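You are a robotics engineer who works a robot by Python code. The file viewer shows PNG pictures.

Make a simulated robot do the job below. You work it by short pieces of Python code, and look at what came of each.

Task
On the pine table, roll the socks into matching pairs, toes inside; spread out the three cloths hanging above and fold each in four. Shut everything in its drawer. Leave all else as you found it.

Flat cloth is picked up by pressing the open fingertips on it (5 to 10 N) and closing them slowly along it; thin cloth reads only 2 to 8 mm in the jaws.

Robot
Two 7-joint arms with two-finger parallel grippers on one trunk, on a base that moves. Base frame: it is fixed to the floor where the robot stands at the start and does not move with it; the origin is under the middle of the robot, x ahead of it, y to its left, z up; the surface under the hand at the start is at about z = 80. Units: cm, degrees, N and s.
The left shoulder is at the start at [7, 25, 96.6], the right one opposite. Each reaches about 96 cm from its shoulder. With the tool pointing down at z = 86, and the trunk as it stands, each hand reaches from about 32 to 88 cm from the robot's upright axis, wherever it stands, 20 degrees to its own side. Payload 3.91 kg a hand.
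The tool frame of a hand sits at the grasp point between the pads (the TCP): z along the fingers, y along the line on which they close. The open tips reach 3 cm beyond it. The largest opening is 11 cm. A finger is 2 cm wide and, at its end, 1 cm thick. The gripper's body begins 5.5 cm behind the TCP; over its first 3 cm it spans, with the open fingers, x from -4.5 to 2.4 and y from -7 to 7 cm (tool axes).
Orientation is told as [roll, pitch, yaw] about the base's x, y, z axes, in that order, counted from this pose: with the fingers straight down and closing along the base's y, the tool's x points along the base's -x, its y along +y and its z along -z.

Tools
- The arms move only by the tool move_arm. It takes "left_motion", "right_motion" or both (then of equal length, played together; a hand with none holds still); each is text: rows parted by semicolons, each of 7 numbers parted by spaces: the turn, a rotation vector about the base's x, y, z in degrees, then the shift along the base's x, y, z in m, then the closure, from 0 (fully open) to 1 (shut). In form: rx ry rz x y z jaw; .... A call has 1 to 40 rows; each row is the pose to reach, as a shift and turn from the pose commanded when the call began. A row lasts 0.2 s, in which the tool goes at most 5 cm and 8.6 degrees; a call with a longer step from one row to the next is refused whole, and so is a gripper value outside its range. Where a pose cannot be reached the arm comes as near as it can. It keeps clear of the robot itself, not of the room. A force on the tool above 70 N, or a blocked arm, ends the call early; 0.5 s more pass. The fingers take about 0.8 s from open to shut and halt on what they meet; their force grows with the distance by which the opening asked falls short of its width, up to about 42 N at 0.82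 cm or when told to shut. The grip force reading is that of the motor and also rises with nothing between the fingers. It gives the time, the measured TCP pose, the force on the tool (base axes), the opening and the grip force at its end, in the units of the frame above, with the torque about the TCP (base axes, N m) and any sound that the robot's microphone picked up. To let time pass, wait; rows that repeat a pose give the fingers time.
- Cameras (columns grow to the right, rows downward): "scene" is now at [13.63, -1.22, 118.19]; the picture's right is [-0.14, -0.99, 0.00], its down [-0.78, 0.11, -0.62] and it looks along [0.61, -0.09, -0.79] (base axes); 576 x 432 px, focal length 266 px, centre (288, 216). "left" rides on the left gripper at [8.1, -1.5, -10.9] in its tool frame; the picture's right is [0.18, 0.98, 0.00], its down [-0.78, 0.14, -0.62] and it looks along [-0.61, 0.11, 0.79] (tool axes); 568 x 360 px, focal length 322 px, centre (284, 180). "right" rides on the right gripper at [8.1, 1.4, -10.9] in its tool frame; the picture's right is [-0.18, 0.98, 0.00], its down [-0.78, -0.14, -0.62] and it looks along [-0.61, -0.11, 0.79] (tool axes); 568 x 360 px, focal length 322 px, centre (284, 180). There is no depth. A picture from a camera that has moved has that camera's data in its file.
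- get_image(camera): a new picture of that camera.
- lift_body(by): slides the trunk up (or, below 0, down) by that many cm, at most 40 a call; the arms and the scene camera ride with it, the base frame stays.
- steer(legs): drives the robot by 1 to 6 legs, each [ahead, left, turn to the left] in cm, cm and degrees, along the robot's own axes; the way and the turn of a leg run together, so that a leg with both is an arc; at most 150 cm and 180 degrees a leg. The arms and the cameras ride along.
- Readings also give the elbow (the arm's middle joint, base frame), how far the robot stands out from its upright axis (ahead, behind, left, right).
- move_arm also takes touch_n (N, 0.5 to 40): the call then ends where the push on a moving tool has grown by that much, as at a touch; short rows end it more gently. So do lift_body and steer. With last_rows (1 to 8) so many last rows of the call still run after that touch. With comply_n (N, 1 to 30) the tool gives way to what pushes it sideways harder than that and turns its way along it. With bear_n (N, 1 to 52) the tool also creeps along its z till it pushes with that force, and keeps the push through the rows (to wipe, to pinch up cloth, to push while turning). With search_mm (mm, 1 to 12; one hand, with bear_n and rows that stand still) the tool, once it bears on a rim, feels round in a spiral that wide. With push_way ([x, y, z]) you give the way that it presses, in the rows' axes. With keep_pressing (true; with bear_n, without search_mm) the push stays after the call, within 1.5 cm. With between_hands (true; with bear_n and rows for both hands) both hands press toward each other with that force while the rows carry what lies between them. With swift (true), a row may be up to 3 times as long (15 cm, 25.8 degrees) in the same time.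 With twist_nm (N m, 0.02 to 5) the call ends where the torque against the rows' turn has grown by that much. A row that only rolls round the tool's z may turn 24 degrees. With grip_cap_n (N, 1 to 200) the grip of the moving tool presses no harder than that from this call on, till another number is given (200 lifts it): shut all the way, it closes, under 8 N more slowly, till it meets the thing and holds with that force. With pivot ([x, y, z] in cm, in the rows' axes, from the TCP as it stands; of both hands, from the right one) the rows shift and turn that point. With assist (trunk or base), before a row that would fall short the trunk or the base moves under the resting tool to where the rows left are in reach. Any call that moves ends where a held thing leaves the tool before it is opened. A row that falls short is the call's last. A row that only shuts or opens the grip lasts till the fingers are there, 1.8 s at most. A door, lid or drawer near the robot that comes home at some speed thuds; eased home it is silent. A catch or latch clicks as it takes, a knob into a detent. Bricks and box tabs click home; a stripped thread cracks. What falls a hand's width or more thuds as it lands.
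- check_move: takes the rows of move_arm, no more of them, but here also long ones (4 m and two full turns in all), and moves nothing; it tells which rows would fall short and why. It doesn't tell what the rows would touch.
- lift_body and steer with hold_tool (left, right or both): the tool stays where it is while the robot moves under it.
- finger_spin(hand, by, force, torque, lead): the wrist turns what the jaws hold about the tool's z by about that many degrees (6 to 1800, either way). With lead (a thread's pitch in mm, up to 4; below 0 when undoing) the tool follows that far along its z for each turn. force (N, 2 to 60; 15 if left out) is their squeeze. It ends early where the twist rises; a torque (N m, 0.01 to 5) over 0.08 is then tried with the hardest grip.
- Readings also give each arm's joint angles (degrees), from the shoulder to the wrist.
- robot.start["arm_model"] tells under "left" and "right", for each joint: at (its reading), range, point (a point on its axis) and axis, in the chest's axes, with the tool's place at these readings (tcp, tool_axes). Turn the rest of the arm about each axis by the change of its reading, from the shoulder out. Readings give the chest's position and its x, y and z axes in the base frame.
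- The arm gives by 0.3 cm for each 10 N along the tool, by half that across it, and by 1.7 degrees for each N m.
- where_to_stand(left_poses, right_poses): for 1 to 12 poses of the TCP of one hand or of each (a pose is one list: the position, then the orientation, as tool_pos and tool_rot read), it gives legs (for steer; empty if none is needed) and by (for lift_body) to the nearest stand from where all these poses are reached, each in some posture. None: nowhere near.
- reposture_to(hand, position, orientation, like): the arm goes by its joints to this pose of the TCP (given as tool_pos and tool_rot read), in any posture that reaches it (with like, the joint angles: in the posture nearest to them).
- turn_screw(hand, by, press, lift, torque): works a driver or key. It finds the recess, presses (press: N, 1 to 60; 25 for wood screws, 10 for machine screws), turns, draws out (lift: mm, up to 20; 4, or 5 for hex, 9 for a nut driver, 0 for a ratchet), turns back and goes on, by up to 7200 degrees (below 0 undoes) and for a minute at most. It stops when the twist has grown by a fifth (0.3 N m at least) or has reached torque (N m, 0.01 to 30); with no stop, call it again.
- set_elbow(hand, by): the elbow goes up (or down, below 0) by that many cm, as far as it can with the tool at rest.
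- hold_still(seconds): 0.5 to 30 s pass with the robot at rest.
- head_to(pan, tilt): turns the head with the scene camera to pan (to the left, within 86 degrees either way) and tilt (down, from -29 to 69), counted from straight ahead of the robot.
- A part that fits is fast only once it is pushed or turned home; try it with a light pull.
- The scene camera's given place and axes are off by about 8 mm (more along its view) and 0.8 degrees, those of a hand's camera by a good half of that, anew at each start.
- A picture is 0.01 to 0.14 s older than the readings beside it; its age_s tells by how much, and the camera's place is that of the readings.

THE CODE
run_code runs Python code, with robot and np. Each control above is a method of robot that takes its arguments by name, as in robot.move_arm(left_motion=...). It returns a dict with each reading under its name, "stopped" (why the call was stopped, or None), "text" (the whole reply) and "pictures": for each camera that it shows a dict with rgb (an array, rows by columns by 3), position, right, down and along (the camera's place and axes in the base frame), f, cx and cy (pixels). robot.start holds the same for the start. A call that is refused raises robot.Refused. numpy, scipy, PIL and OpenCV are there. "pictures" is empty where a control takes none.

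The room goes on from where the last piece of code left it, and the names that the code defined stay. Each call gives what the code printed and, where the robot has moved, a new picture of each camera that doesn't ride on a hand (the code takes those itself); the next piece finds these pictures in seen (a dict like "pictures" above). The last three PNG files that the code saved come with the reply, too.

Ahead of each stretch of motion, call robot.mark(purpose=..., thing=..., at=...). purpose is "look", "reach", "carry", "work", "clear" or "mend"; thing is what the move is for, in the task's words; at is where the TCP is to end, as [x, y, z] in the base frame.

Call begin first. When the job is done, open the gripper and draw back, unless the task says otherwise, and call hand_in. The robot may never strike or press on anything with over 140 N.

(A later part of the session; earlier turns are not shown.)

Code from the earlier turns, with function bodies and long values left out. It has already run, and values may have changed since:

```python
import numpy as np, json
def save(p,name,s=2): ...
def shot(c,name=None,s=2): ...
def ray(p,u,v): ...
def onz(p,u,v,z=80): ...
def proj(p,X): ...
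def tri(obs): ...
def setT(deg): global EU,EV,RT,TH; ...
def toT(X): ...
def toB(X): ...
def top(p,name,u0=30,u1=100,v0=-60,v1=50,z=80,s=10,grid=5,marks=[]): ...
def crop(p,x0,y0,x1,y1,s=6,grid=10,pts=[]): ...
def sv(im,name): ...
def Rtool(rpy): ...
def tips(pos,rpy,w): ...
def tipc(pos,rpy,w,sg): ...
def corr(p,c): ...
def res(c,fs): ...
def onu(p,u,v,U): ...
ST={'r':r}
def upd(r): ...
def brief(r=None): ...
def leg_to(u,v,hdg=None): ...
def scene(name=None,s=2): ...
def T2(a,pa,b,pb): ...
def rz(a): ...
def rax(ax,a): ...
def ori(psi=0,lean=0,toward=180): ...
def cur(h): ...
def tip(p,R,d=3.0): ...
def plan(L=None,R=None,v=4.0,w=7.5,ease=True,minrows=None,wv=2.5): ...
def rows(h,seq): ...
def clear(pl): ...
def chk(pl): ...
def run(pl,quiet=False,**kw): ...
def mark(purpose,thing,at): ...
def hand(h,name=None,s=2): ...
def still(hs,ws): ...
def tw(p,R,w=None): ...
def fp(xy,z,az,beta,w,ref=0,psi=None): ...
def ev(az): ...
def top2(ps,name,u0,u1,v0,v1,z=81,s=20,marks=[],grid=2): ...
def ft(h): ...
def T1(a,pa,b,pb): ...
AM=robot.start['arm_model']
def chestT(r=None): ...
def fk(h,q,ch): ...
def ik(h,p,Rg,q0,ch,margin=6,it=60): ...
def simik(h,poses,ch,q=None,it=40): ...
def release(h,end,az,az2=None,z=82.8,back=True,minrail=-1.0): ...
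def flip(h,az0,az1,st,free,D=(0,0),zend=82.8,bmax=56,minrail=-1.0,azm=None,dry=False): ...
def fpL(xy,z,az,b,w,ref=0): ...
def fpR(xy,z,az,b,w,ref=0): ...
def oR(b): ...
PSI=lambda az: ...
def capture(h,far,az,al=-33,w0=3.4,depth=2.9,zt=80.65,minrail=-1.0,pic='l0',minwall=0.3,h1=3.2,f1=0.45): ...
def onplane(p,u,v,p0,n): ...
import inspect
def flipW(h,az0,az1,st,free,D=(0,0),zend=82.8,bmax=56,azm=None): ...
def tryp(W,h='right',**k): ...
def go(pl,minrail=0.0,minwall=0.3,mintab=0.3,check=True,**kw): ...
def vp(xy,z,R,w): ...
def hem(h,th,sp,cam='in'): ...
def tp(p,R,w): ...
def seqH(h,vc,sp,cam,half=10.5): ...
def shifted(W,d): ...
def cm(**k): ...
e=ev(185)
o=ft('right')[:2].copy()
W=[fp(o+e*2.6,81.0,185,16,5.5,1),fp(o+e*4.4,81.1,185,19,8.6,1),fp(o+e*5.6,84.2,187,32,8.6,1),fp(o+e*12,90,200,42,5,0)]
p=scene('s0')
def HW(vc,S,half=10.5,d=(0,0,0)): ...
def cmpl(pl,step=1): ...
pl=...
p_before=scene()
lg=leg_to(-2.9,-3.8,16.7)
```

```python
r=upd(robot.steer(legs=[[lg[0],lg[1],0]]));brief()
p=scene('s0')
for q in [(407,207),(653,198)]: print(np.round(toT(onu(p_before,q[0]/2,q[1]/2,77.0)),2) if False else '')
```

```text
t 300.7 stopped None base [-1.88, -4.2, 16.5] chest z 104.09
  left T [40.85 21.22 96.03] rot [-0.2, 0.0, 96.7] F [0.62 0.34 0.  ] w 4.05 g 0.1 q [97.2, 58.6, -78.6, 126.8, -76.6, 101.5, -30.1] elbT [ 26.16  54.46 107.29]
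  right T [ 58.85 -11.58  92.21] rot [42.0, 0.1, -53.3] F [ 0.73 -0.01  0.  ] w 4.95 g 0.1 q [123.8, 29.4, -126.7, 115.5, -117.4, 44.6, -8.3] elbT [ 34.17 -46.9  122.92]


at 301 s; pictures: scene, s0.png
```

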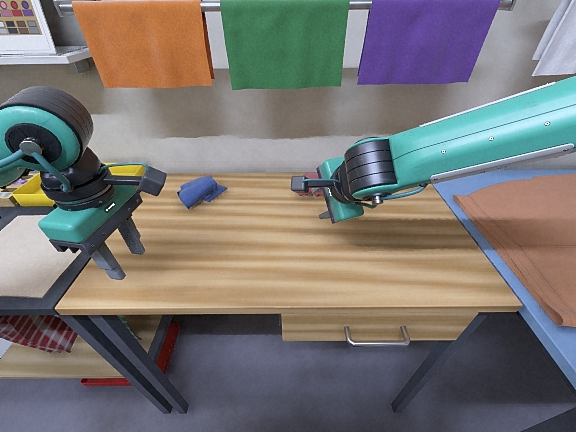

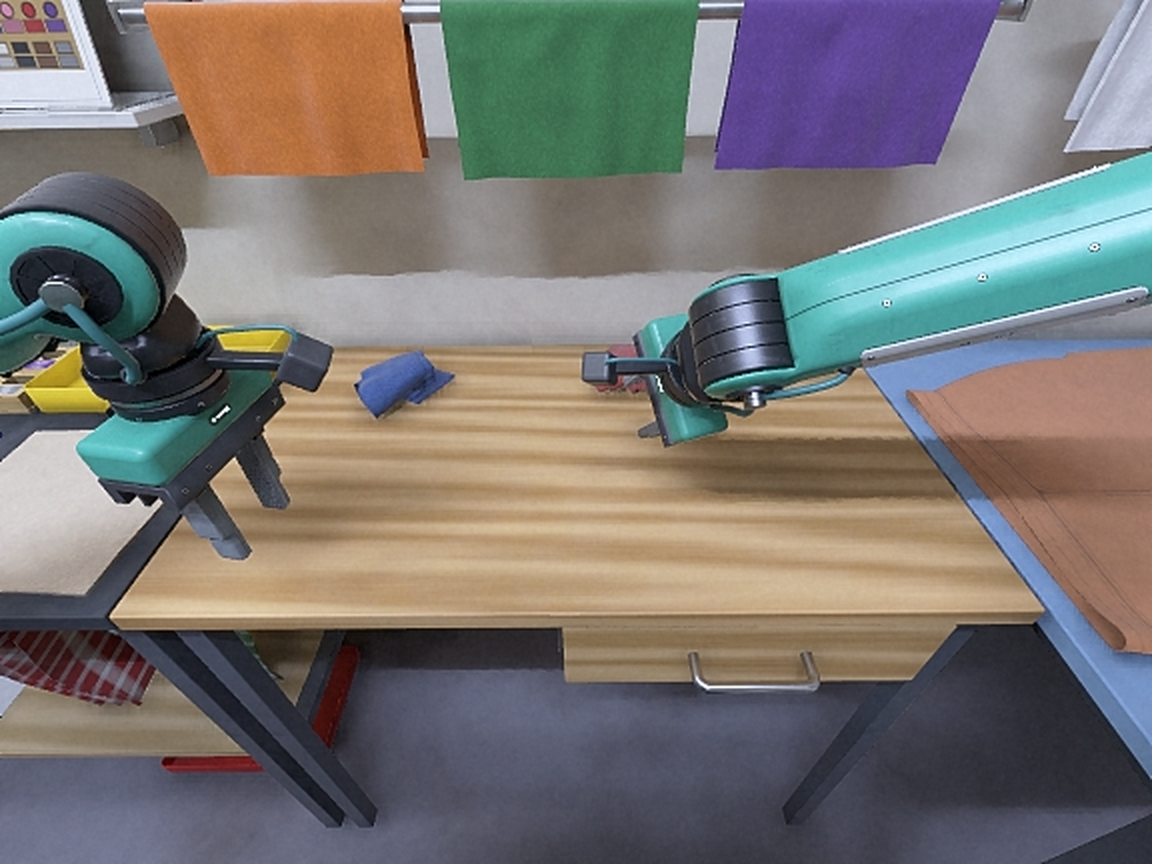

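```python
for q in [(465,180),(683,172)]: print(np.round(onu(p,q[0]/2,q[1]/2,77.0),2))
S=[(64,98,-25,38,3.5,2),(73,102.5,22,38,3,1),(76,106,50,38,3)]
pl=plan(**HW(-3.8,S,half=10.0),v=4.5,w=8)
chk(pl)
simik('left',pl['left'][2::3],chestT(),it=15)
mark('reach','green cloth',pl['left'][-1][0])
go(pl,minrail=0)
pL=hand('left','hl');pR=hand('right','hr');p=scene()
```

```text
[ 77.     8.24 109.52]
[ 77.   -16.07 110.12]
{'left': {'wall': np.float64(11.7), 'table': np.float64(7.2), 'rail': np.float64(8.8), 'n': 20}, 'right': {'wall': np.float64(11.7), 'table': np.float64(7.2), 'rail': np.float64(8.8), 'n': 20}}
every row is in reach
    [ 94.  56. -76. 124. -90.  86. -35.] err 0.0 0.0 elbow [ 28.  54. 106.]
    [  88.   55.  -75.  121. -106.   66.  -38.] err 0.0 0.0 elbow [ 29.  53. 104.]
    [  79.   54.  -72.  117. -123.   42.  -39.] err 0.0 0.0 elbow [ 29.  53. 100.]
    [  69.   50.  -67.  111. -149.   26.  -37.] err 0.0 0.0 elbow [29. 51. 95.]
    [  52.   39.  -47.  101. -162.   11.  -57.] err 0.0 0.0 elbow [30. 45. 85.]
    [  51.   30.  -44.   87. -159.  -13.  -81.] err 0.0 0.0 elbow [32. 40. 83.]
{'left': {'wall': 11.7, 'table': 7.2, 'rail': 8.8, 'n': 20.0}, 'right': {'wall': 11.7, 'table': 7.2, 'rail': 8.8, 'n': 20.0}}
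t 305.3 stopped stopped in row 17 (right hand): the arm was blocked (forearm on something outside); the commanded pose is now the measured one base [-1.87, -4.2, 16.5] chest z 104.07
  left T [ 69.64   9.09 101.24] rot [-101.5, -8.9, 69.2] F [0.64 3.88 0.6 ] w 3.15 g 0.1 q [53.2, 39.9, -48.7, 102.5, -163.1, 11.5, -53.4] elbT [30.04 45.89 86.19]
  right T [ 69.43 -17.31 102.72] rot [101.2, -9.2, -36.0] F [0.37 0.2  0.2 ] w 3.05 g 0.1 q [55.5, 42.0, -49.9, 103.4, -161.6, 12.3, -52.5] elbT [ 29.95 -54.29  87.79]
  | left joints allow a turn about the tool's z of: [120.0, -260.0] | right joints allow a turn about the tool's z of: [270.0, -120.0] | the right forearm leant on something, up to 52 N | hardest press of base, trunk or arm so far: 44 N | stops so far: 1 | stopped in row 17 (right hand): the arm was blocked (forearm on something outside); the commanded pose is now the measured one
at 305 s; hardest press of base, trunk or arm so far: 44 N; pictures: scene, hl.png, hr.png
```

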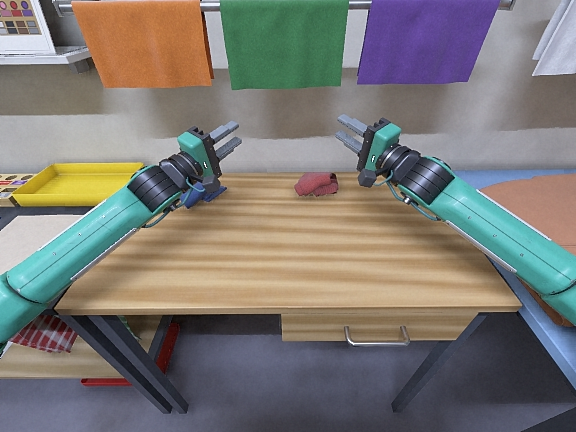

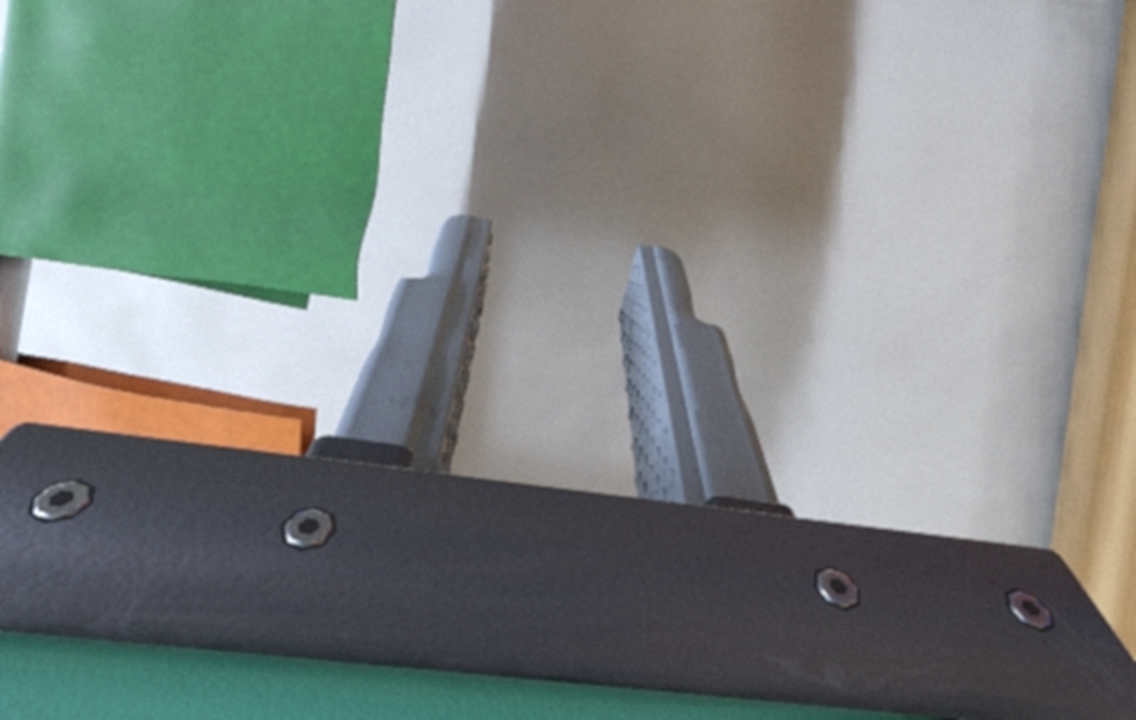

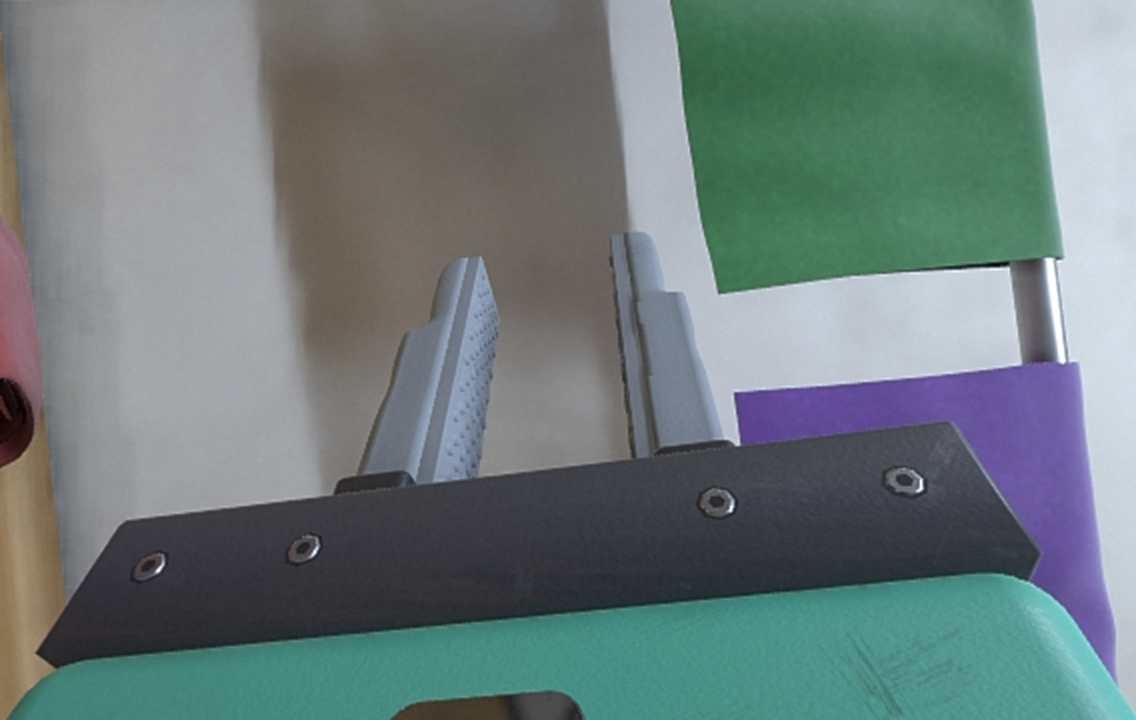

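```python
def armsim(h,seq,ch=None,q=None,it=12):
    ch=chestT() if ch is None else ch;q=np.array(ST['r'][h+'_joint angles'] if q is None else q,float);out=[]
    for p,R,*_ in seq:
        q,ep,er,el=ik(h,p,R,q,ch,it=it);out.append((q.copy(),ep,er,el))
    return out
def go(pl,minrail=0.0,minwall=0.3,mintab=0.3,minelb=93,check=True,dry=False,**kw):
    c=clear(pl)
    for h in pl: c[h]['elbow']=round(min(o[3][2] for o in armsim(h,pl[h])),1)
    print({h:{k:float(x) for k,x in d.items()} for h,d in c.items()})
    t=robot.check_move(**{h+'_motion':rows(h,s[:40]) for h,s in pl.items()})['text'] if check else 'every row'
    if dry: print(t);return
    for d in c.values(): assert d['rail']>=minrail and d['wall']>=minwall and d['table']>=mintab and d['elbow']>=minelb,c
    assert t.startswith('every row'),t
    return run(pl,**kw)
for dz in (10,14,18):
  for sp in (38,45):
    S=[(72.5,109,22,sp+1,3,1),(76,106,52,sp-6,3),(77.3,112.5,52,sp-6,3),(68,114,30,sp-2,0),(55,116,-10,sp,0),(62,114,-45,sp-10,0),(58,97,-50,28,0),(43.5,82,-52,25,0)]
    pl=plan(**HW(-3.8,S,half=10,d=np.array([0,0,-dz])),v=4.5,w=8)
    o=armsim('left',pl['left'])
    print(dz,sp,'min elbow z',round(min(x[3][2] for x in o)+dz,1),'max err',round(max(x[1] for x in o),1),round(max(x[2] for x in o),1),cmpl(pl,1)[0][:100],len(o))
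    if dz==14:
        for x in o[1::3]: print('    ',np.round(x[0]),np.round(x[3]+[0,0,dz]))
```

```text
10 38 min elbow z 79.2 max err 0.0 0.0 every row is in reach 34
10 45 min elbow z 86.3 max err 0.0 0.0 every row is in reach 34
14 38 min elbow z 81.7 max err 0.0 0.0 every row is in reach 35
     [  44.   36.  -44.   97. -160.    2.  -68.] [28. 44. 95.]
     [  40.   27.  -42.   84. -157.  -21.  -89.] [28. 39. 91.]
     [  46.   21.  -47.   67. -154.  -43. -100.] [32. 35. 93.]
     [  44.   28.  -43.   88. -144.  -18. -101.] [30. 39. 93.]
     [  29.   24.  -23.  115. -140.   21. -102.] [23. 37. 87.]
     [  28.   20.  -15.  131. -144.   56.  -84.] [23. 34. 86.]
     [  37.   18.  -15.  131. -141.   80.  -70.] [28. 33. 89.]
     [  49.   15.  -18.  118. -139.   95.  -61.] [34. 31. 94.]
     [  47.   16.  -20.  115. -137.   98.  -56.] [33. 32. 93.]
     [  30.   19.  -22.  120. -142.   88.  -59.] [25. 34. 86.]
     [  15.   22.  -25.  126. -149.   81.  -58.] [16. 36. 83.]
     [   1.   26.  -28.  133. -158.   74.  -56.] [ 6. 38. 82.]
14 45 min elbow z 87.5 max err 0.0 0.0 every row is in reach 35
     [  51.   40.  -53.   95. -157.   -4.  -65.] [29. 46. 99.]
     [  47.   33.  -52.   81. -155.  -26.  -83.] [30. 42. 96.]
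     [  51.   26.  -55.   66. -153.  -44.  -95.] [33. 37. 96.]
     [  52.   34.  -54.   86. -144.  -23.  -94.] [31. 43. 98.]
     [  39.   38.  -37.  112. -134.   10.  -93.] [25. 45. 94.]
     [  34.   36.  -25.  128. -134.   41.  -77.] [24. 44. 92.]
     [  42.   36.  -25.  129. -128.   62.  -62.] [27. 44. 95.]
     [  54.   31.  -29.  116. -123.   77.  -54.] [33. 41. 99.]
     [  53.   30.  -32.  115. -124.   82.  -48.] [33. 41. 98.]
     [  39.   33.  -37.  120. -135.   76.  -45.] [27. 42. 93.]
     [  26.   37.  -41.  126. -146.   71.  -42.] [20. 44. 89.]
     [  13.   40.  -44.  133. -158.   67.  -38.] [12. 46. 88.]
18 38 min elbow z 84.6 max err 0.0 0.0 every row is in reach 36
18 45 min elbow z 89.2 max err 0.0 0.0 every row is in reach 36
at 305 s; hardest press of base, trunk or arm so far: 44 N; pictures: scene
```

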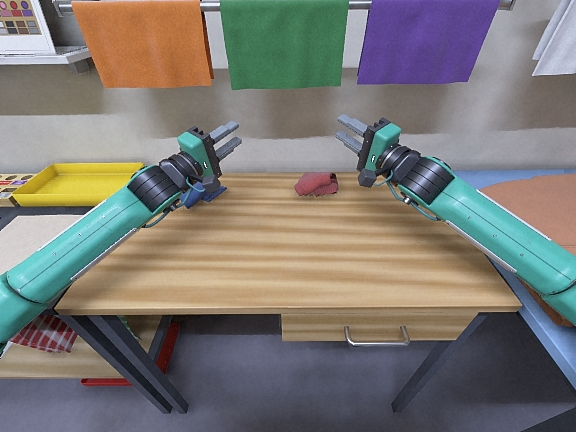

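```python
def elbow_to(h,q,ch,dz,n=40):
    q=np.array(q,float);p,R,P,A=fk(h,q,ch);z1=P[3][2]+dz;rg=np.array(AM[h]['range'])
    for k in range(200):
        x,Rr,P,A=fk(h,q,ch)
        if P[3][2]>=z1: break
        J=np.vstack([np.cross(A,x-P).T/20,A.T]);nn=np.linalg.svd(J)[2][-1]
        g=np.array([np.cross(A[i],P[3]-P[i])[2] if i<3 else 0 for i in range(7)])
        if nn@g<0: nn=-nn
        q2=q+nn*1.5
        if (q2<rg[:,0]+3).any() or (q2>rg[:,1]-3).any(): break
        q=ik(h,p,R,q2,ch,it=5)[0]
    return q
def planfrom(h,start,W,**k):
    global cur
    c0=cur;cur=lambda hh:(start[0],start[1]) if hh==h else c0(hh)
    try: return plan(**{('L' if h=='left' else 'R'):W},**k)[h]
    finally: cur=c0
dz=10;d=np.array([0,0,-dz]);ch=chestT()
S1=[(72.5,109,25,44,3,1),(76,106,52,36,3)]
pl=plan(**HW(-3.8,S1,half=10,d=d),v=4.5,w=8);o=armsim('left',pl['left']);print([np.round(x[3][2]+dz) for x in o],np.round(o[-1][0]))
for up in (12,18):
  q=elbow_to('left',o[-1][0],ch,up);print('up',up,np.round(q),np.round(fk('left',q,ch)[2][3]-d))
  for sp in (44,50,55):
    S=[(77.3,112.5,52,36,3),(69,115,25,sp-3,0),(62,116,-5,sp,0),(53,117,-40,sp-8,0),(62,114,-52,32,0),(58,97,-52,30,0),(43.5,82,-54,28,0)]
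    s=planfrom('left',pl['left'][-1],HW(-3.8,S,half=10,d=d)['L'],v=4.5,w=8);oo=armsim('left',s,q=q)
    print(sp,'min elbow z',round(min(x[3][2] for x in oo)+dz,1),'max err',round(max(x[1] for x in oo),1),round(max(x[2] for x in oo),1))
    if up==18:
        for x in oo[1::3]: print('    ',np.round(x[0]),np.round(x[3]-d))
```

```text
[np.float64(95.0), np.float64(95.0), np.float64(93.0), np.float64(92.0), np.float64(91.0), np.float64(90.0), np.float64(91.0)] [  49.   25.  -49.   71. -154.  -40.  -97.]
up 12 [  71.   32.  -92.   71. -109.  -57. -117.] [ 37.  41. 103.]
44 min elbow z 104.0 max err 11.8 13.2
50 min elbow z 104.0 max err 9.5 10.2
55 min elbow z 104.1 max err 11.5 12.5
up 18 [  83.   30. -114.   71.  -93.  -68. -119.] [ 39.  40. 109.]
44 min elbow z 110.3 max err 10.3 11.4
     [  88.   30. -113.   72.  -92.  -63. -118.] [ 39.  40. 112.]
     [  96.   41. -112.   95.  -78.  -45. -122.] [ 35.  46. 117.]
     [ 105.   49. -114.  111.  -53.  -30. -131.] [ 31.  51. 121.]
     [ 123.   51. -125.  119.  -24.  -20. -136.] [ 27.  51. 127.]
     [ 148.   43. -143.  127.    8.  -16. -137.] [ 21.  48. 139.]
     [ 164.   28. -146.  125.   32.    1. -134.] [ 15.  39. 148.]
     [ 151.   22. -146.  110.   -3.   11.  -96.] [ 23.  36. 146.]
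     [ 141.   23. -146.  118.   -6.   -6.  -99.] [ 29.  36. 142.]
     [ 125.   31. -146.  124.   13.  -22. -130.] [ 33.  41. 133.]
     [ 108.   38. -142.  134.    7.  -40. -137.] [ 35.  45. 122.]
50 min elbow z 110.3 max err 10.3 11.2
     [  88.   30. -113.   72.  -92.  -63. -118.] [ 39.  40. 112.]
     [  98.   41. -115.   92.  -85.  -45. -115.] [ 35.  46. 117.]
     [ 107.   49. -116.  107.  -71.  -27. -114.] [ 30.  50. 121.]
     [ 120.   52. -123.  116.  -48.  -14. -115.] [ 27.  52. 126.]
     [ 146.   46. -143.  125.  -19.  -10. -114.] [ 21.  49. 137.]
     [ 160.   35. -146.  124.   -4.    3. -105.] [ 17.  44. 145.]
     [ 149.   25. -146.  109.  -22.   12.  -79.] [ 24.  37. 145.]
     [ 142.   22. -146.  119.  -23.   -7.  -81.] [ 28.  35. 143.]
     [ 126.   29. -146.  124.    9.  -22. -125.] [ 33.  40. 134.]
     [ 108.   37. -143.  134.    6.  -40. -135.] [ 35.  45. 123.]
55 min elbow z 110.4 max err 11.7 12.8
     [  88.   31. -112.   73.  -92.  -63. -118.] [ 39.  40. 112.]
     [ 100.   41. -117.   91.  -89.  -45. -109.] [ 35.  46. 118.]
     [ 110.   48. -121.  105.  -86.  -27.  -97.] [ 30.  50. 123.]
     [ 118.   53. -121.  114.  -81.  -10.  -82.] [ 27.  52. 125.]
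     [ 144.   49. -141.  124.  -46.   -4.  -87.] [ 21.  51. 135.]
     [ 153.   39. -146.  119.  -36.    8.  -74.] [ 20.  46. 142.]
     [ 146.   28. -146.  110.  -41.   12.  -62.] [ 25.  39. 143.]
     [ 140.   20. -146.  121.  -25.  -11.  -80.] [ 29.  34. 142.]
     [ 122.   32. -146.  127.    9.  -27. -128.] [ 34.  41. 131.]
     [ 106.   38. -143.  136.    5.  -43. -135.] [ 36.  45. 121.]
at 305 s; hardest press of base, trunk or arm so far: 44 N; pictures: none, as the robot has not moved
```

```python
from scipy.optimize import least_squares
def jsolve(h,tipp,j5,j6,ez,q0,ch):
    def f(x):
        q=np.r_[x[:4],j5,j6,x[4]];p,R,P,A=fk(h,q,ch)
        return np.r_[p+3*R[:,2]-tipp,30*R[1,1],P[3][2]-ez]
    s=least_squares(f,np.r_[q0[:4],q0[6]]);q=np.r_[s.x[:4],j5,j6,s.x[4]];return q,fk(h,q,ch)
def thsp(h,R):
    z=R[:,2];return round(np.degrees(np.arctan2(z[2],z[0]))),round(np.degrees(np.arcsin(-z[1]*(1 if h=='left' else -1))))
q=np.array([71,32,-92,71,-109,-57,-117.])
for u,z,j5,j6,ez in [(77.3,112.5,-112,-52,103),(70,114,-112,-32,104),(62,116,-112,-10,105),(56,116.5,-112,10,106),(52,116,-112,28,107),(58,115,-112,45,108),(64,113,-112,55,108),(58,97,-115,58,105),(43.5,82,-120,62,100)]:
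    q,(p_,R_,P_,A_)=jsolve('left',np.array([u,6.2,z])+d,j5,j6,ez-dz,q,ch);print(u,z,np.round(q),thsp('left',R_),np.round(P_[3]-d),np.round(P_[5]-d))
```

```text
77.3 112.5 [  71.   31.  -83.   71. -112.  -52. -117.] (55, 33) [ 37.  40. 103.] [67. 18. 97.]
70 114 [  70.   44.  -78.   93. -112.  -32. -115.] (44, 43) [ 32.  48. 104.] [ 59.  21. 103.]
62 116 [  67.   54.  -68.  111. -112.  -10. -103.] (29, 53) [ 27.  52. 105.] [ 50.  24. 109.]
56 116.5 [  66.   59.  -60.  123. -112.   10.  -81.] (8, 57) [ 24.  55. 106.] [ 44.  25. 115.]
52 116 [  67.   61.  -55.  130. -112.   28.  -57.] (-13, 55) [ 24.  55. 107.] [ 40.  24. 119.]
58 115 [  74.   53.  -57.  122. -112.   45.  -46.] (-28, 45) [ 29.  52. 108.] [ 44.  22. 122.]
64 113 [  76.   45.  -57.  111. -112.   55.  -45.] (-36, 38) [ 33.  49. 108.] [ 50.  20. 123.]
58 97 [  69.   48.  -68.  117. -115.   58.  -32.] (-54, 32) [ 30.  50. 105.] [ 47.  18. 112.]
43.5 82 [  57.   51.  -76.  128. -120.   62.  -18.] (-75, 27) [ 26.  51. 100.] [ 38.  16. 101.]
at 305 s; hardest press of base, trunk or arm so far: 44 N; pictures: none, as the robot has not moved
```

```python
mark('mend','green cloth',(70,9,113))
r=upd(robot.lift_body(by=12));brief()
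S1=[(72.6,109,26,45,3,1),(75.6,106.5,50,39,3)]
pl=plan(**HW(-3.9,S1,half=10),v=4.0,w=7)
mark('reach','green cloth',pl['left'][-1][0])
go(pl,minrail=0,minelb=90.5)
for h in('right','left'):
    r=upd(robot.set_elbow(hand=h,by=12))
brief()
pL=hand('left','hl');pR=hand('right','hr');p=scene('s0')
```

```text
t 307.3 stopped None base [-1.87, -4.2, 16.5] chest z 116.08
  left T [ 69.67   9.04 113.12] rot [-101.5, -8.9, 69.2] F [0.67 3.97 0.9 ] w 3.15 g 0.1 q [53.1, 39.9, -48.8, 102.6, -163.5, 11.6, -53.1] elbT [29.98 45.91 98.2 ]
  right T [ 69.49 -17.35 114.65] rot [101.2, -9.2, -36.0] F [0.28 0.23 0.3 ] w 3.05 g 0.1 q [55.4, 42.0, -49.8, 103.5, -161.4, 12.3, -52.6] elbT [ 29.96 -54.29  99.7 ]
  | hardest press of base, trunk or arm so far: 44 N | stops so far: 1
{'left': {'wall': 12.0, 'table': 7.9, 'rail': 8.0, 'n': 7.0, 'elbow': 93.1}, 'right': {'wall': 12.0, 'table': 7.9, 'rail': 7.4, 'n': 7.0, 'elbow': 93.2}}
t 309.9 stopped None base [-1.86, -4.2, 16.5] chest z 116.12
  left T [ 74.03   8.14 104.74] rot [-132.9, -28.9, 79.4] F [0.01 4.9  1.7 ] w 3.15 g 0.1 q [50.6, 28.7, -55.3, 73.1, -149.3, -39.4, -97.7] elbT [32.32 39.17 94.2 ]
  right T [ 73.97 -15.72 104.76] rot [132.5, -28.9, -45.8] F [0.06 0.19 0.1 ] w 3.05 g 0.1 q [50.5, 29.2, -55.3, 73.5, -149.3, -39.1, -97.4] elbT [ 32.23 -46.74  94.3 ]
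  | left joints allow a turn about the tool's z of: [80.0, -290.0] | right joints allow a turn about the tool's z of: [290.0, -80.0] | hardest press of base, trunk or arm so far: 44 N | stops so far: 1
t 313.1 stopped None base [-1.86, -4.2, 16.5] chest z 116.08
  left T [ 74.01   8.13 104.83] rot [-132.9, -28.9, 79.6] F [0.21 4.53 1.5 ] w 3.15 g 0.1 q [72.5, 33.8, -94.8, 73.4, -109.6, -55.5, -116.2] elbT [ 36.58  41.95 105.61]
  right T [ 74.01 -15.68 104.74] rot [132.8, -28.8, -45.9] F [0.62 0.34 0.3 ] w 3.05 g 0.1 q [73.6, 33.9, -96.8, 73.3, -108.4, -56.6, -115.9] elbT [ 36.67 -49.33 106.2 ]
  | hardest press of base, trunk or arm so far: 44 N | stops so far: 1
at 313 s; hardest press of base, trunk or arm so far: 44 N; pictures: scene, hl.png, hr.png, s0.png
```

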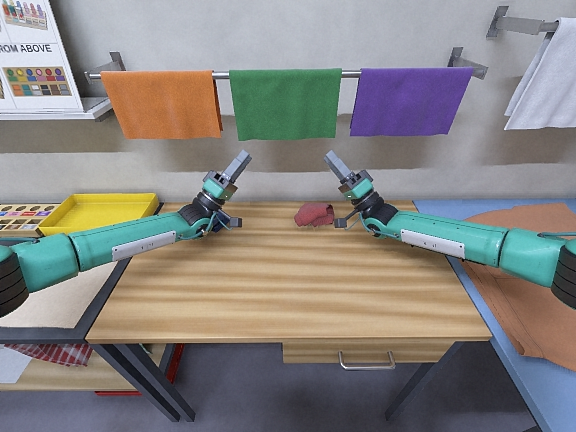

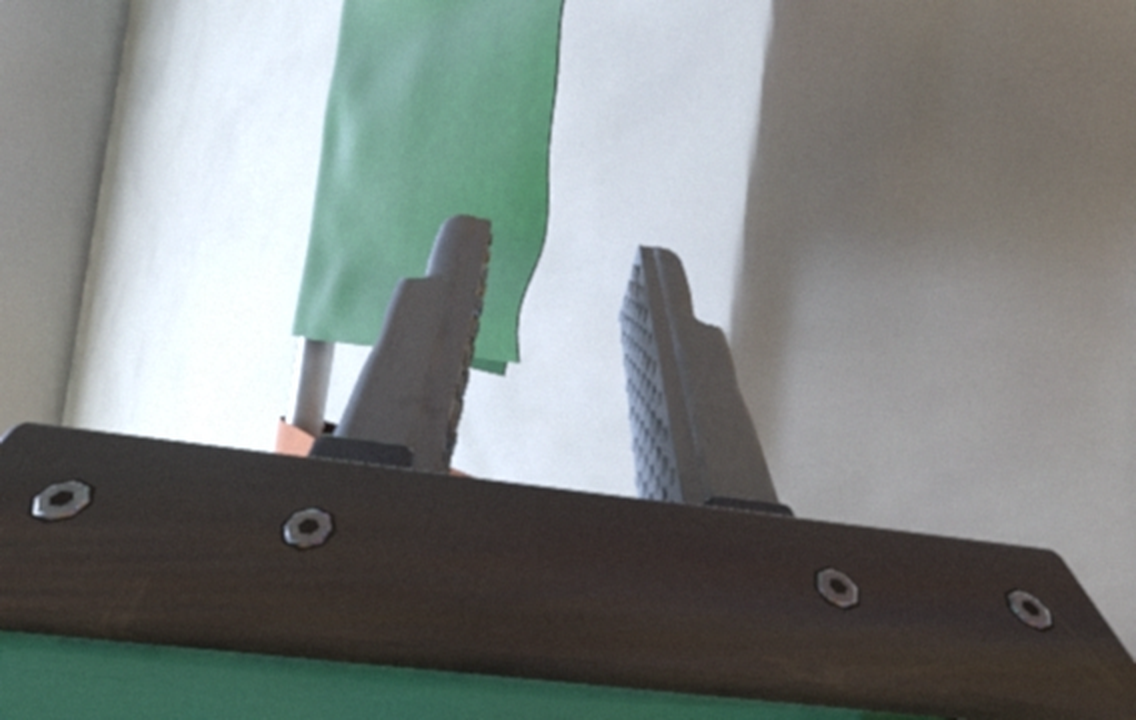

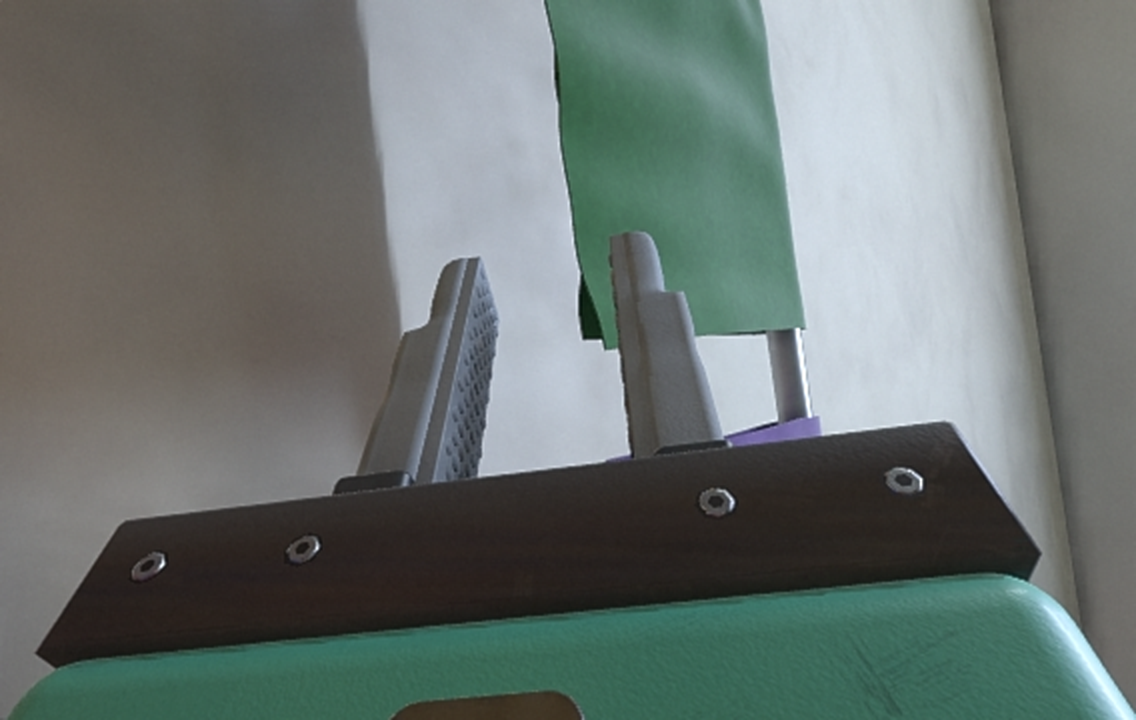

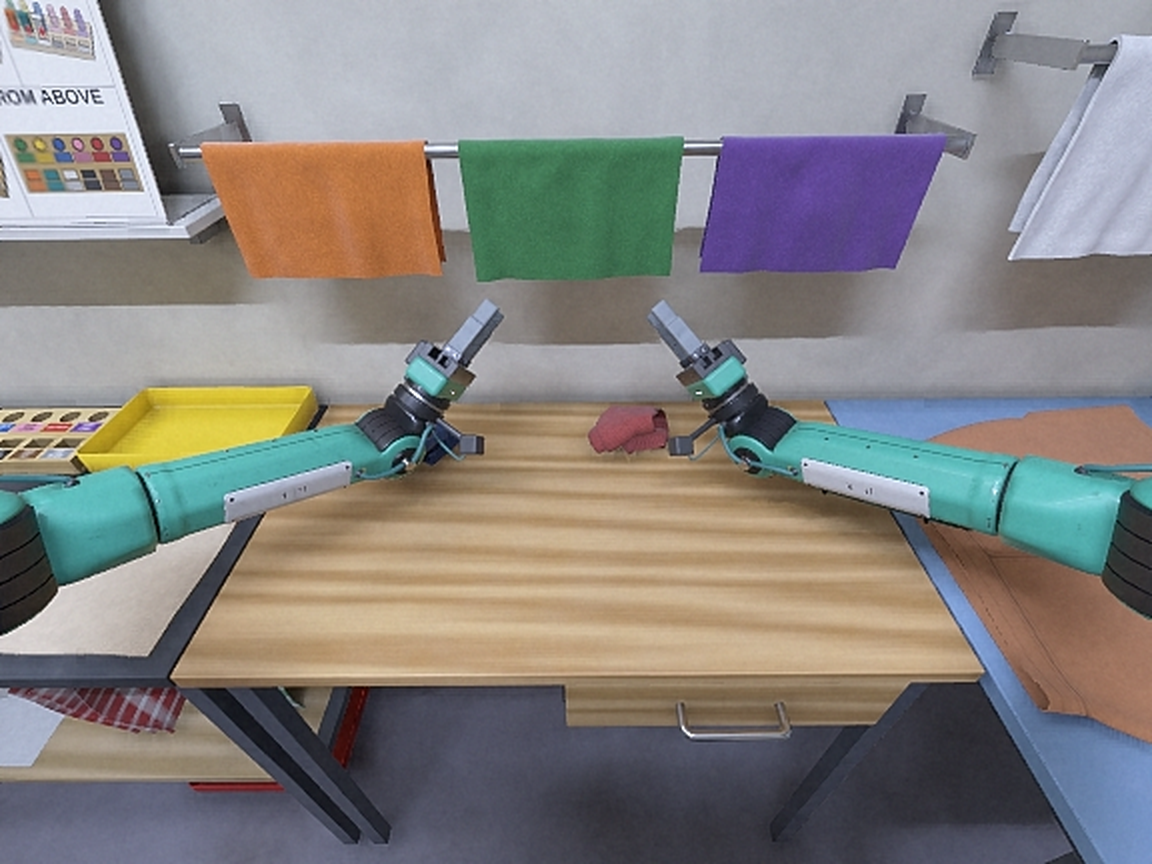

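```python
print('FL',T2(pL,(520,361),p,(477,282)))
print('FR',T2(pR,(605,349),p,(671,275)))
def onzT(pp,x,y,z): return np.round(toT(onz(pp,x/2,y/2,z)),2)
for z in (109.5,110,111,111.5): print(z,'FL',onzT(pL,520,361,z),'BL',onzT(pL,505,376,z),'FR',onzT(pR,605,349,z),'BR',onzT(pR,582,339,z))
for q in [(519,330),(530,285),(547,235),(548,160),(555,80)]: print('Lhem',onzT(pL,*q,109.7))
for q in [(595,310),(580,265),(570,200),(560,130)]: print('Rhem',onzT(pR,*q,110))
print(ft('left'),ft('right'))
sv(crop(pL,220,60,320,200,7),'hl');sv(crop(pR,250,0,350,190,5),'hr')
```

```text
FL (array([ 76.96,   8.42, 109.53]), [array([ 0.4, -1. ]), array([-0.3, -0. ])])
FR (array([ 77.7 , -15.91, 109.85]), [array([1.2, 3.6]), array([-0.9,  0.1])])
109.5 FL [ 76.92   8.48 109.5 ] BL [ 76.42   8.97 109.5 ] FR [ 77.43 -15.69 109.5 ] BR [ 78.35 -15.27 109.5 ]
110 FL [ 77.37   8.48 110.  ] BL [ 76.85   8.98 110.  ] FR [ 77.9  -15.67 110.  ] BR [ 78.84 -15.23 110.  ]
111 FL [ 78.27   8.46 111.  ] BL [ 77.72   9.   111.  ] FR [ 78.83 -15.63 111.  ] BR [ 79.84 -15.15 111.  ]
111.5 FL [ 78.72   8.45 111.5 ] BL [ 78.15   9.01 111.5 ] FR [ 79.3  -15.61 111.5 ] BR [ 80.34 -15.12 111.5 ]
Lhem [ 76.89   7.58 109.7 ]
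Lhem [ 77.08   6.19 109.7 ]
Lhem [ 77.48   4.58 109.7 ]
Lhem [ 77.11   2.39 109.7 ]
Lhem [ 76.95   0.02 109.7 ]
Rhem [ 78.09 -14.41 110.  ]
Rhem [ 78.47 -12.89 110.  ]
Rhem [ 78.52 -10.76 110.  ]
Rhem [ 78.53  -8.47 110.  ]
[ 75.51   6.25 106.62] [ 75.51 -13.79 106.53]
at 313 s; hardest press of base, trunk or arm so far: 44 N; pictures: hl.png, hr.png
```

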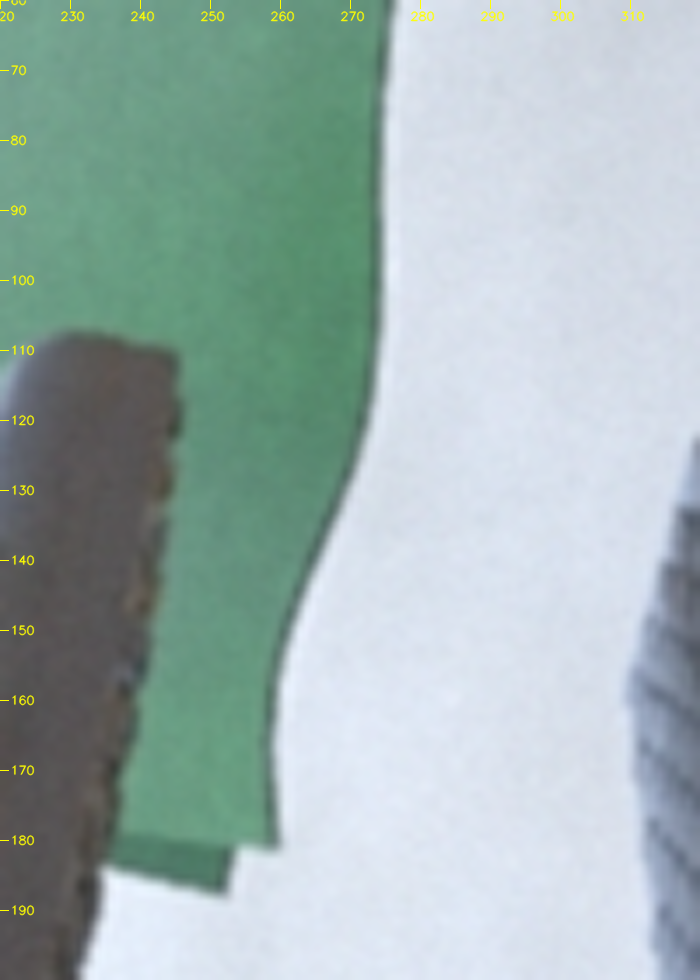

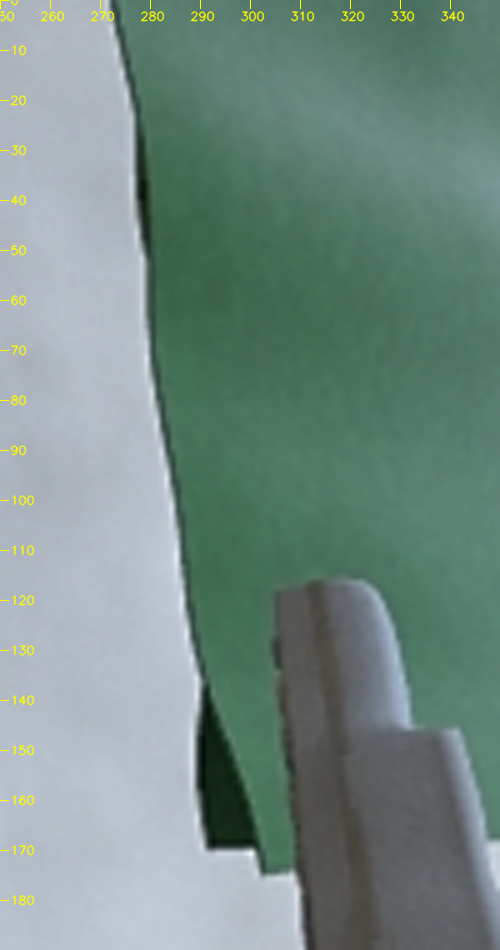

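```python
def farpose(h,pt,th,sp,w):
    R=hem(h,th,sp);t=np.radians(th);n=np.array([np.sin(t),0,-np.cos(t)])
    return tp(np.array(pt,float)-n*max(w,0.2)/2,R,w)
H={'left':np.array([77.15,5.9,109.6]),'right':np.array([78.2,-13.3,109.95])}
def hemW(H,S): 
    return {('L' if h=='left' else 'R'):[farpose(h,H[h]+[du,(1 if h=='left' else -1)*dv,dz],th,sp,w) for du,dv,dz,th,sp,w in S] for h in H}
pl=plan(**hemW(H,[(-0.2,0.8,-1.5,54,38,3),(1.0,0.5,0.6,55,37,3),(0.7,0,2.6,55,37,3)]),v=1.0)
mark('reach','green cloth',pl['left'][-1][0])
go(pl,minrail=0)
pL=hand('left','hl');pR=hand('right','hr');p=scene();sv(crop(p,200,55,380,185,6),'s1')
```

```text
{'left': {'wall': 10.2, 'table': 8.2, 'rail': 4.3, 'n': 9.0, 'elbow': 105.6}, 'right': {'wall': 9.1, 'table': 8.3, 'rail': 4.1, 'n': 9.0, 'elbow': 106.2}}
t 315.4 stopped None base [-1.86, -4.2, 16.5] chest z 116.02
  left T [ 75.3    7.71 111.08] rot [-138.8, -29.8, 83.0] F [-0.05  4.71  1.8 ] w 3.15 g 0.2 q [76.7, 32.6, -93.5, 72.0, -109.2, -55.7, -116.3] elbT [ 37.72  41.18 107.9 ]
  right T [ 76.26 -15.15 111.53] rot [138.5, -29.5, -49.4] F [0.34 0.42 0.4 ] w 3.05 g 0.0 q [77.5, 31.6, -93.9, 69.9, -109.2, -55.7, -114.5] elbT [ 38.11 -47.98 108.31]
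  | left joints allow a turn about the tool's z of: [60.0, -290.0] | right joints allow a turn about the tool's z of: [280.0, -60.0] | hardest press of base, trunk or arm so far: 44 N | stops so far: 1
at 316 s; hardest press of base, trunk or arm so far: 44 N; pictures: scene, hl.png, hr.png, s1.png
```

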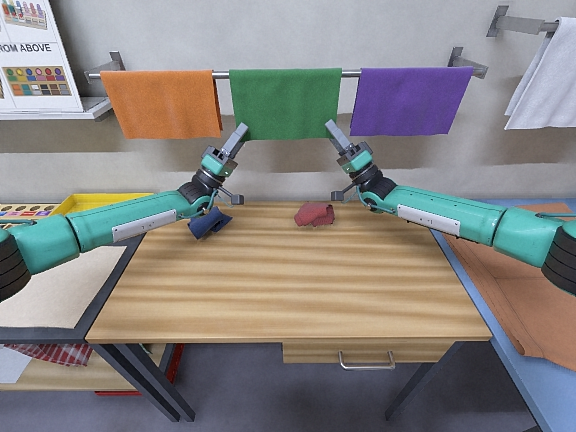

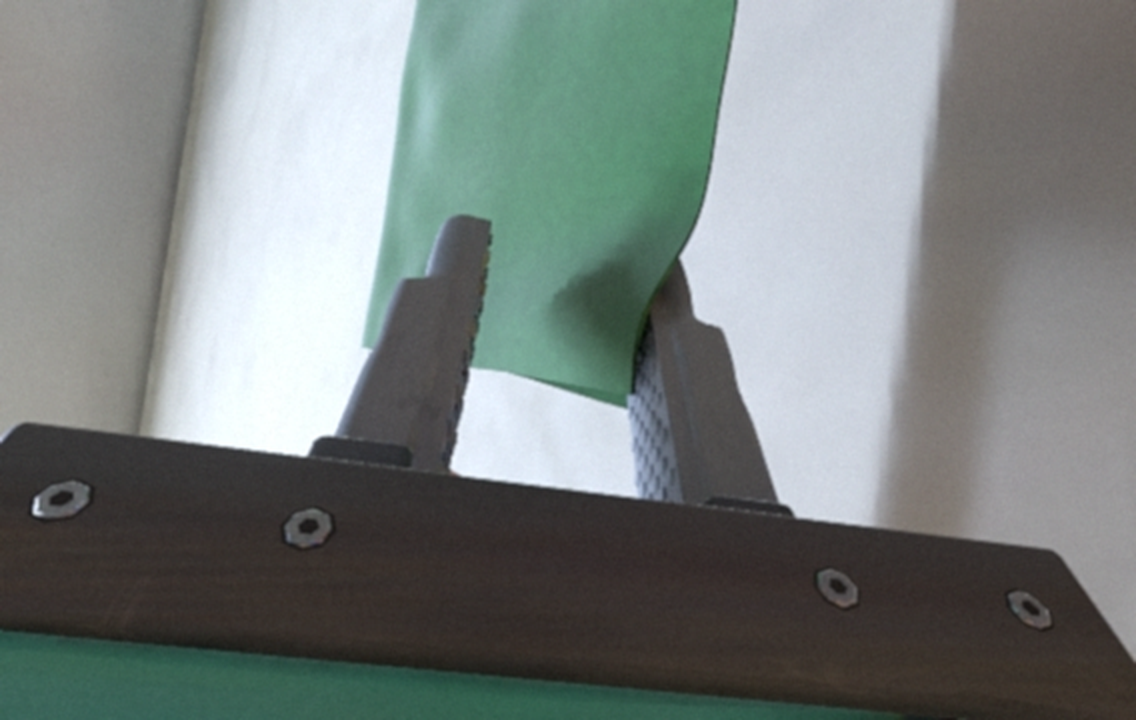

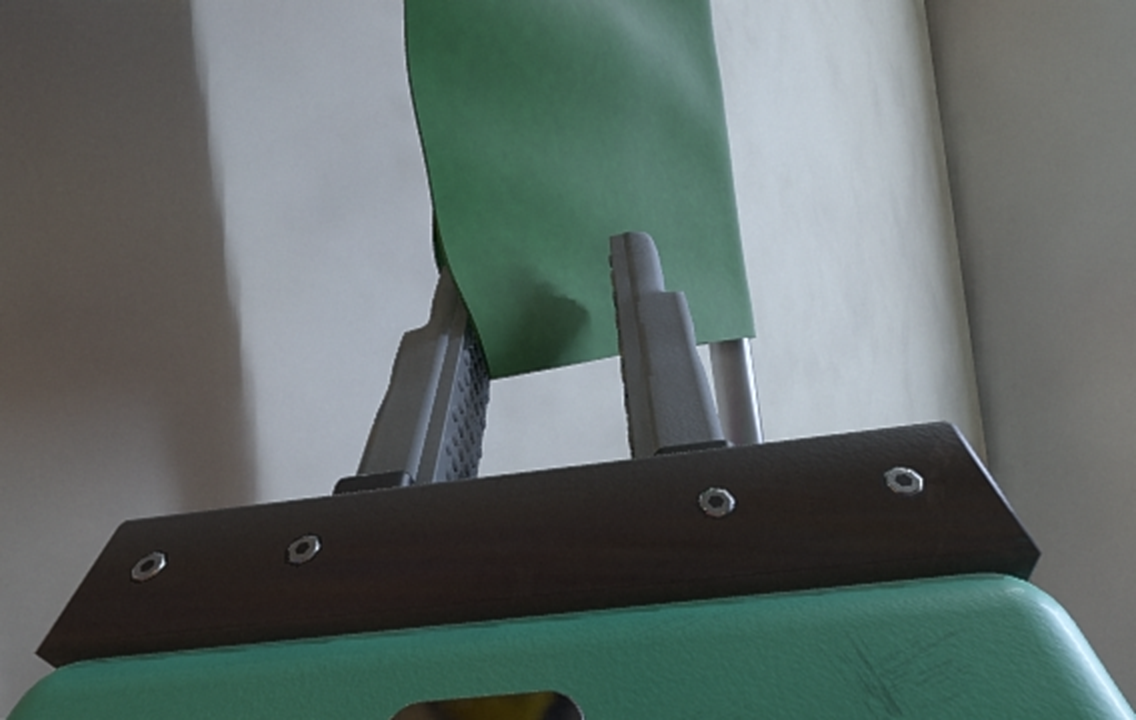

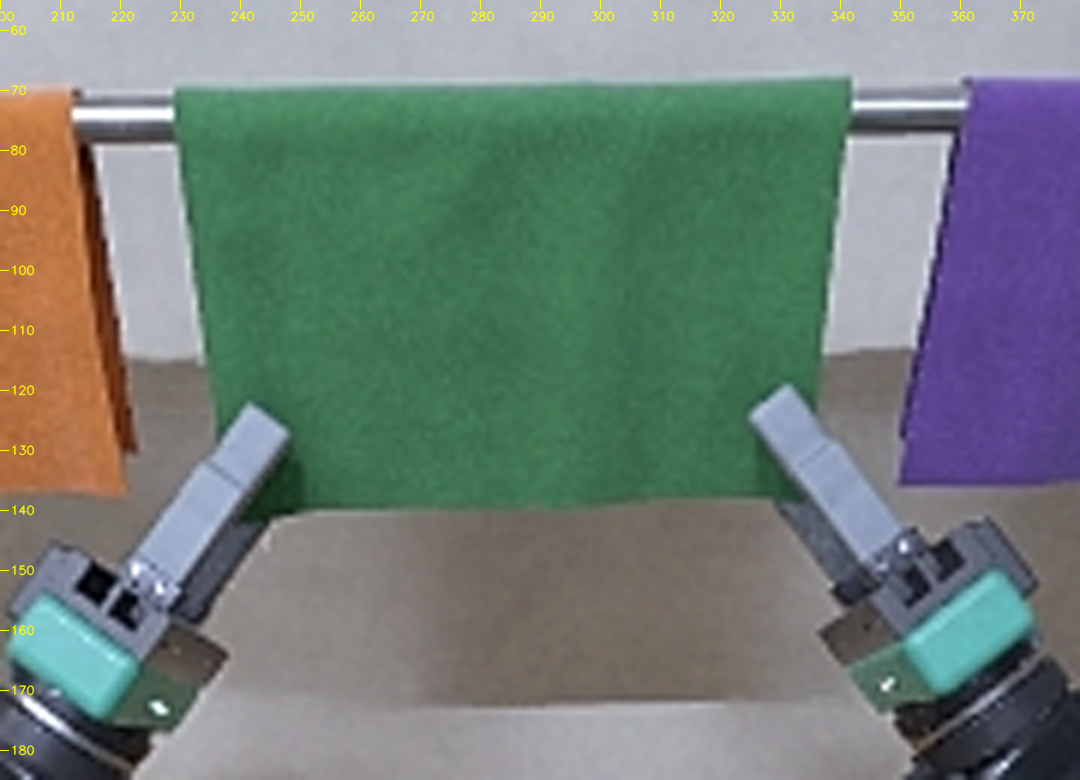

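```python
H2={'left':H['left'],'right':H['right']}
pl=plan(**hemW(H2,[(-0.3,0,2.9,55,37,2.4),(-1.4,0,3.2,55,37,0.6),(-1.8,0,3.3,55,37,0),(-2.3,0,3.3,54,37,0),(-4.5,0,3.3,53,38,0)]),v=1.5,wv=1.0,minrows=[1,1.5,1,2,1])
mark('work','green cloth',pl['left'][-1][0])
go(pl,minrail=0)
pL=hand('left','hl');pR=hand('right','hr');p=scene();sv(crop(p,200,55,380,185,6),'s1')
```

```text
{'left': {'wall': 10.9, 'table': 13.1, 'rail': 4.2, 'n': 9.0, 'elbow': 107.5}, 'right': {'wall': 9.9, 'table': 13.4, 'rail': 3.9, 'n': 9.0, 'elbow': 107.9}}
t 318.8 stopped None base [-1.86, -4.2, 16.5] chest z 116.03
  left T [ 71.15   7.73 111.03] rot [-136.6, -29.3, 81.9] F [0.03 4.27 1.8 ] w 0.2 g 42.1 q [75.0, 37.9, -91.7, 83.4, -106.1, -51.9, -122.7] elbT [ 35.55  44.36 107.49]
  right T [ 72.29 -15.12 111.34] rot [136.5, -29.7, -48.5] F [0.88 0.15 0.  ] w 0.2 g 42.0 q [76.8, 36.9, -93.7, 81.0, -105.7, -52.6, -121.2] elbT [ 36.16 -51.04 108.41]
  | left joints allow a turn about the tool's z of: [50.0, -290.0] | right joints allow a turn about the tool's z of: [290.0, -50.0] | hardest press of base, trunk or arm so far: 44 N | stops so far: 1
at 320 s; hardest press of base, trunk or arm so far: 44 N; pictures: scene, hl.png, hr.png, s1.png
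```

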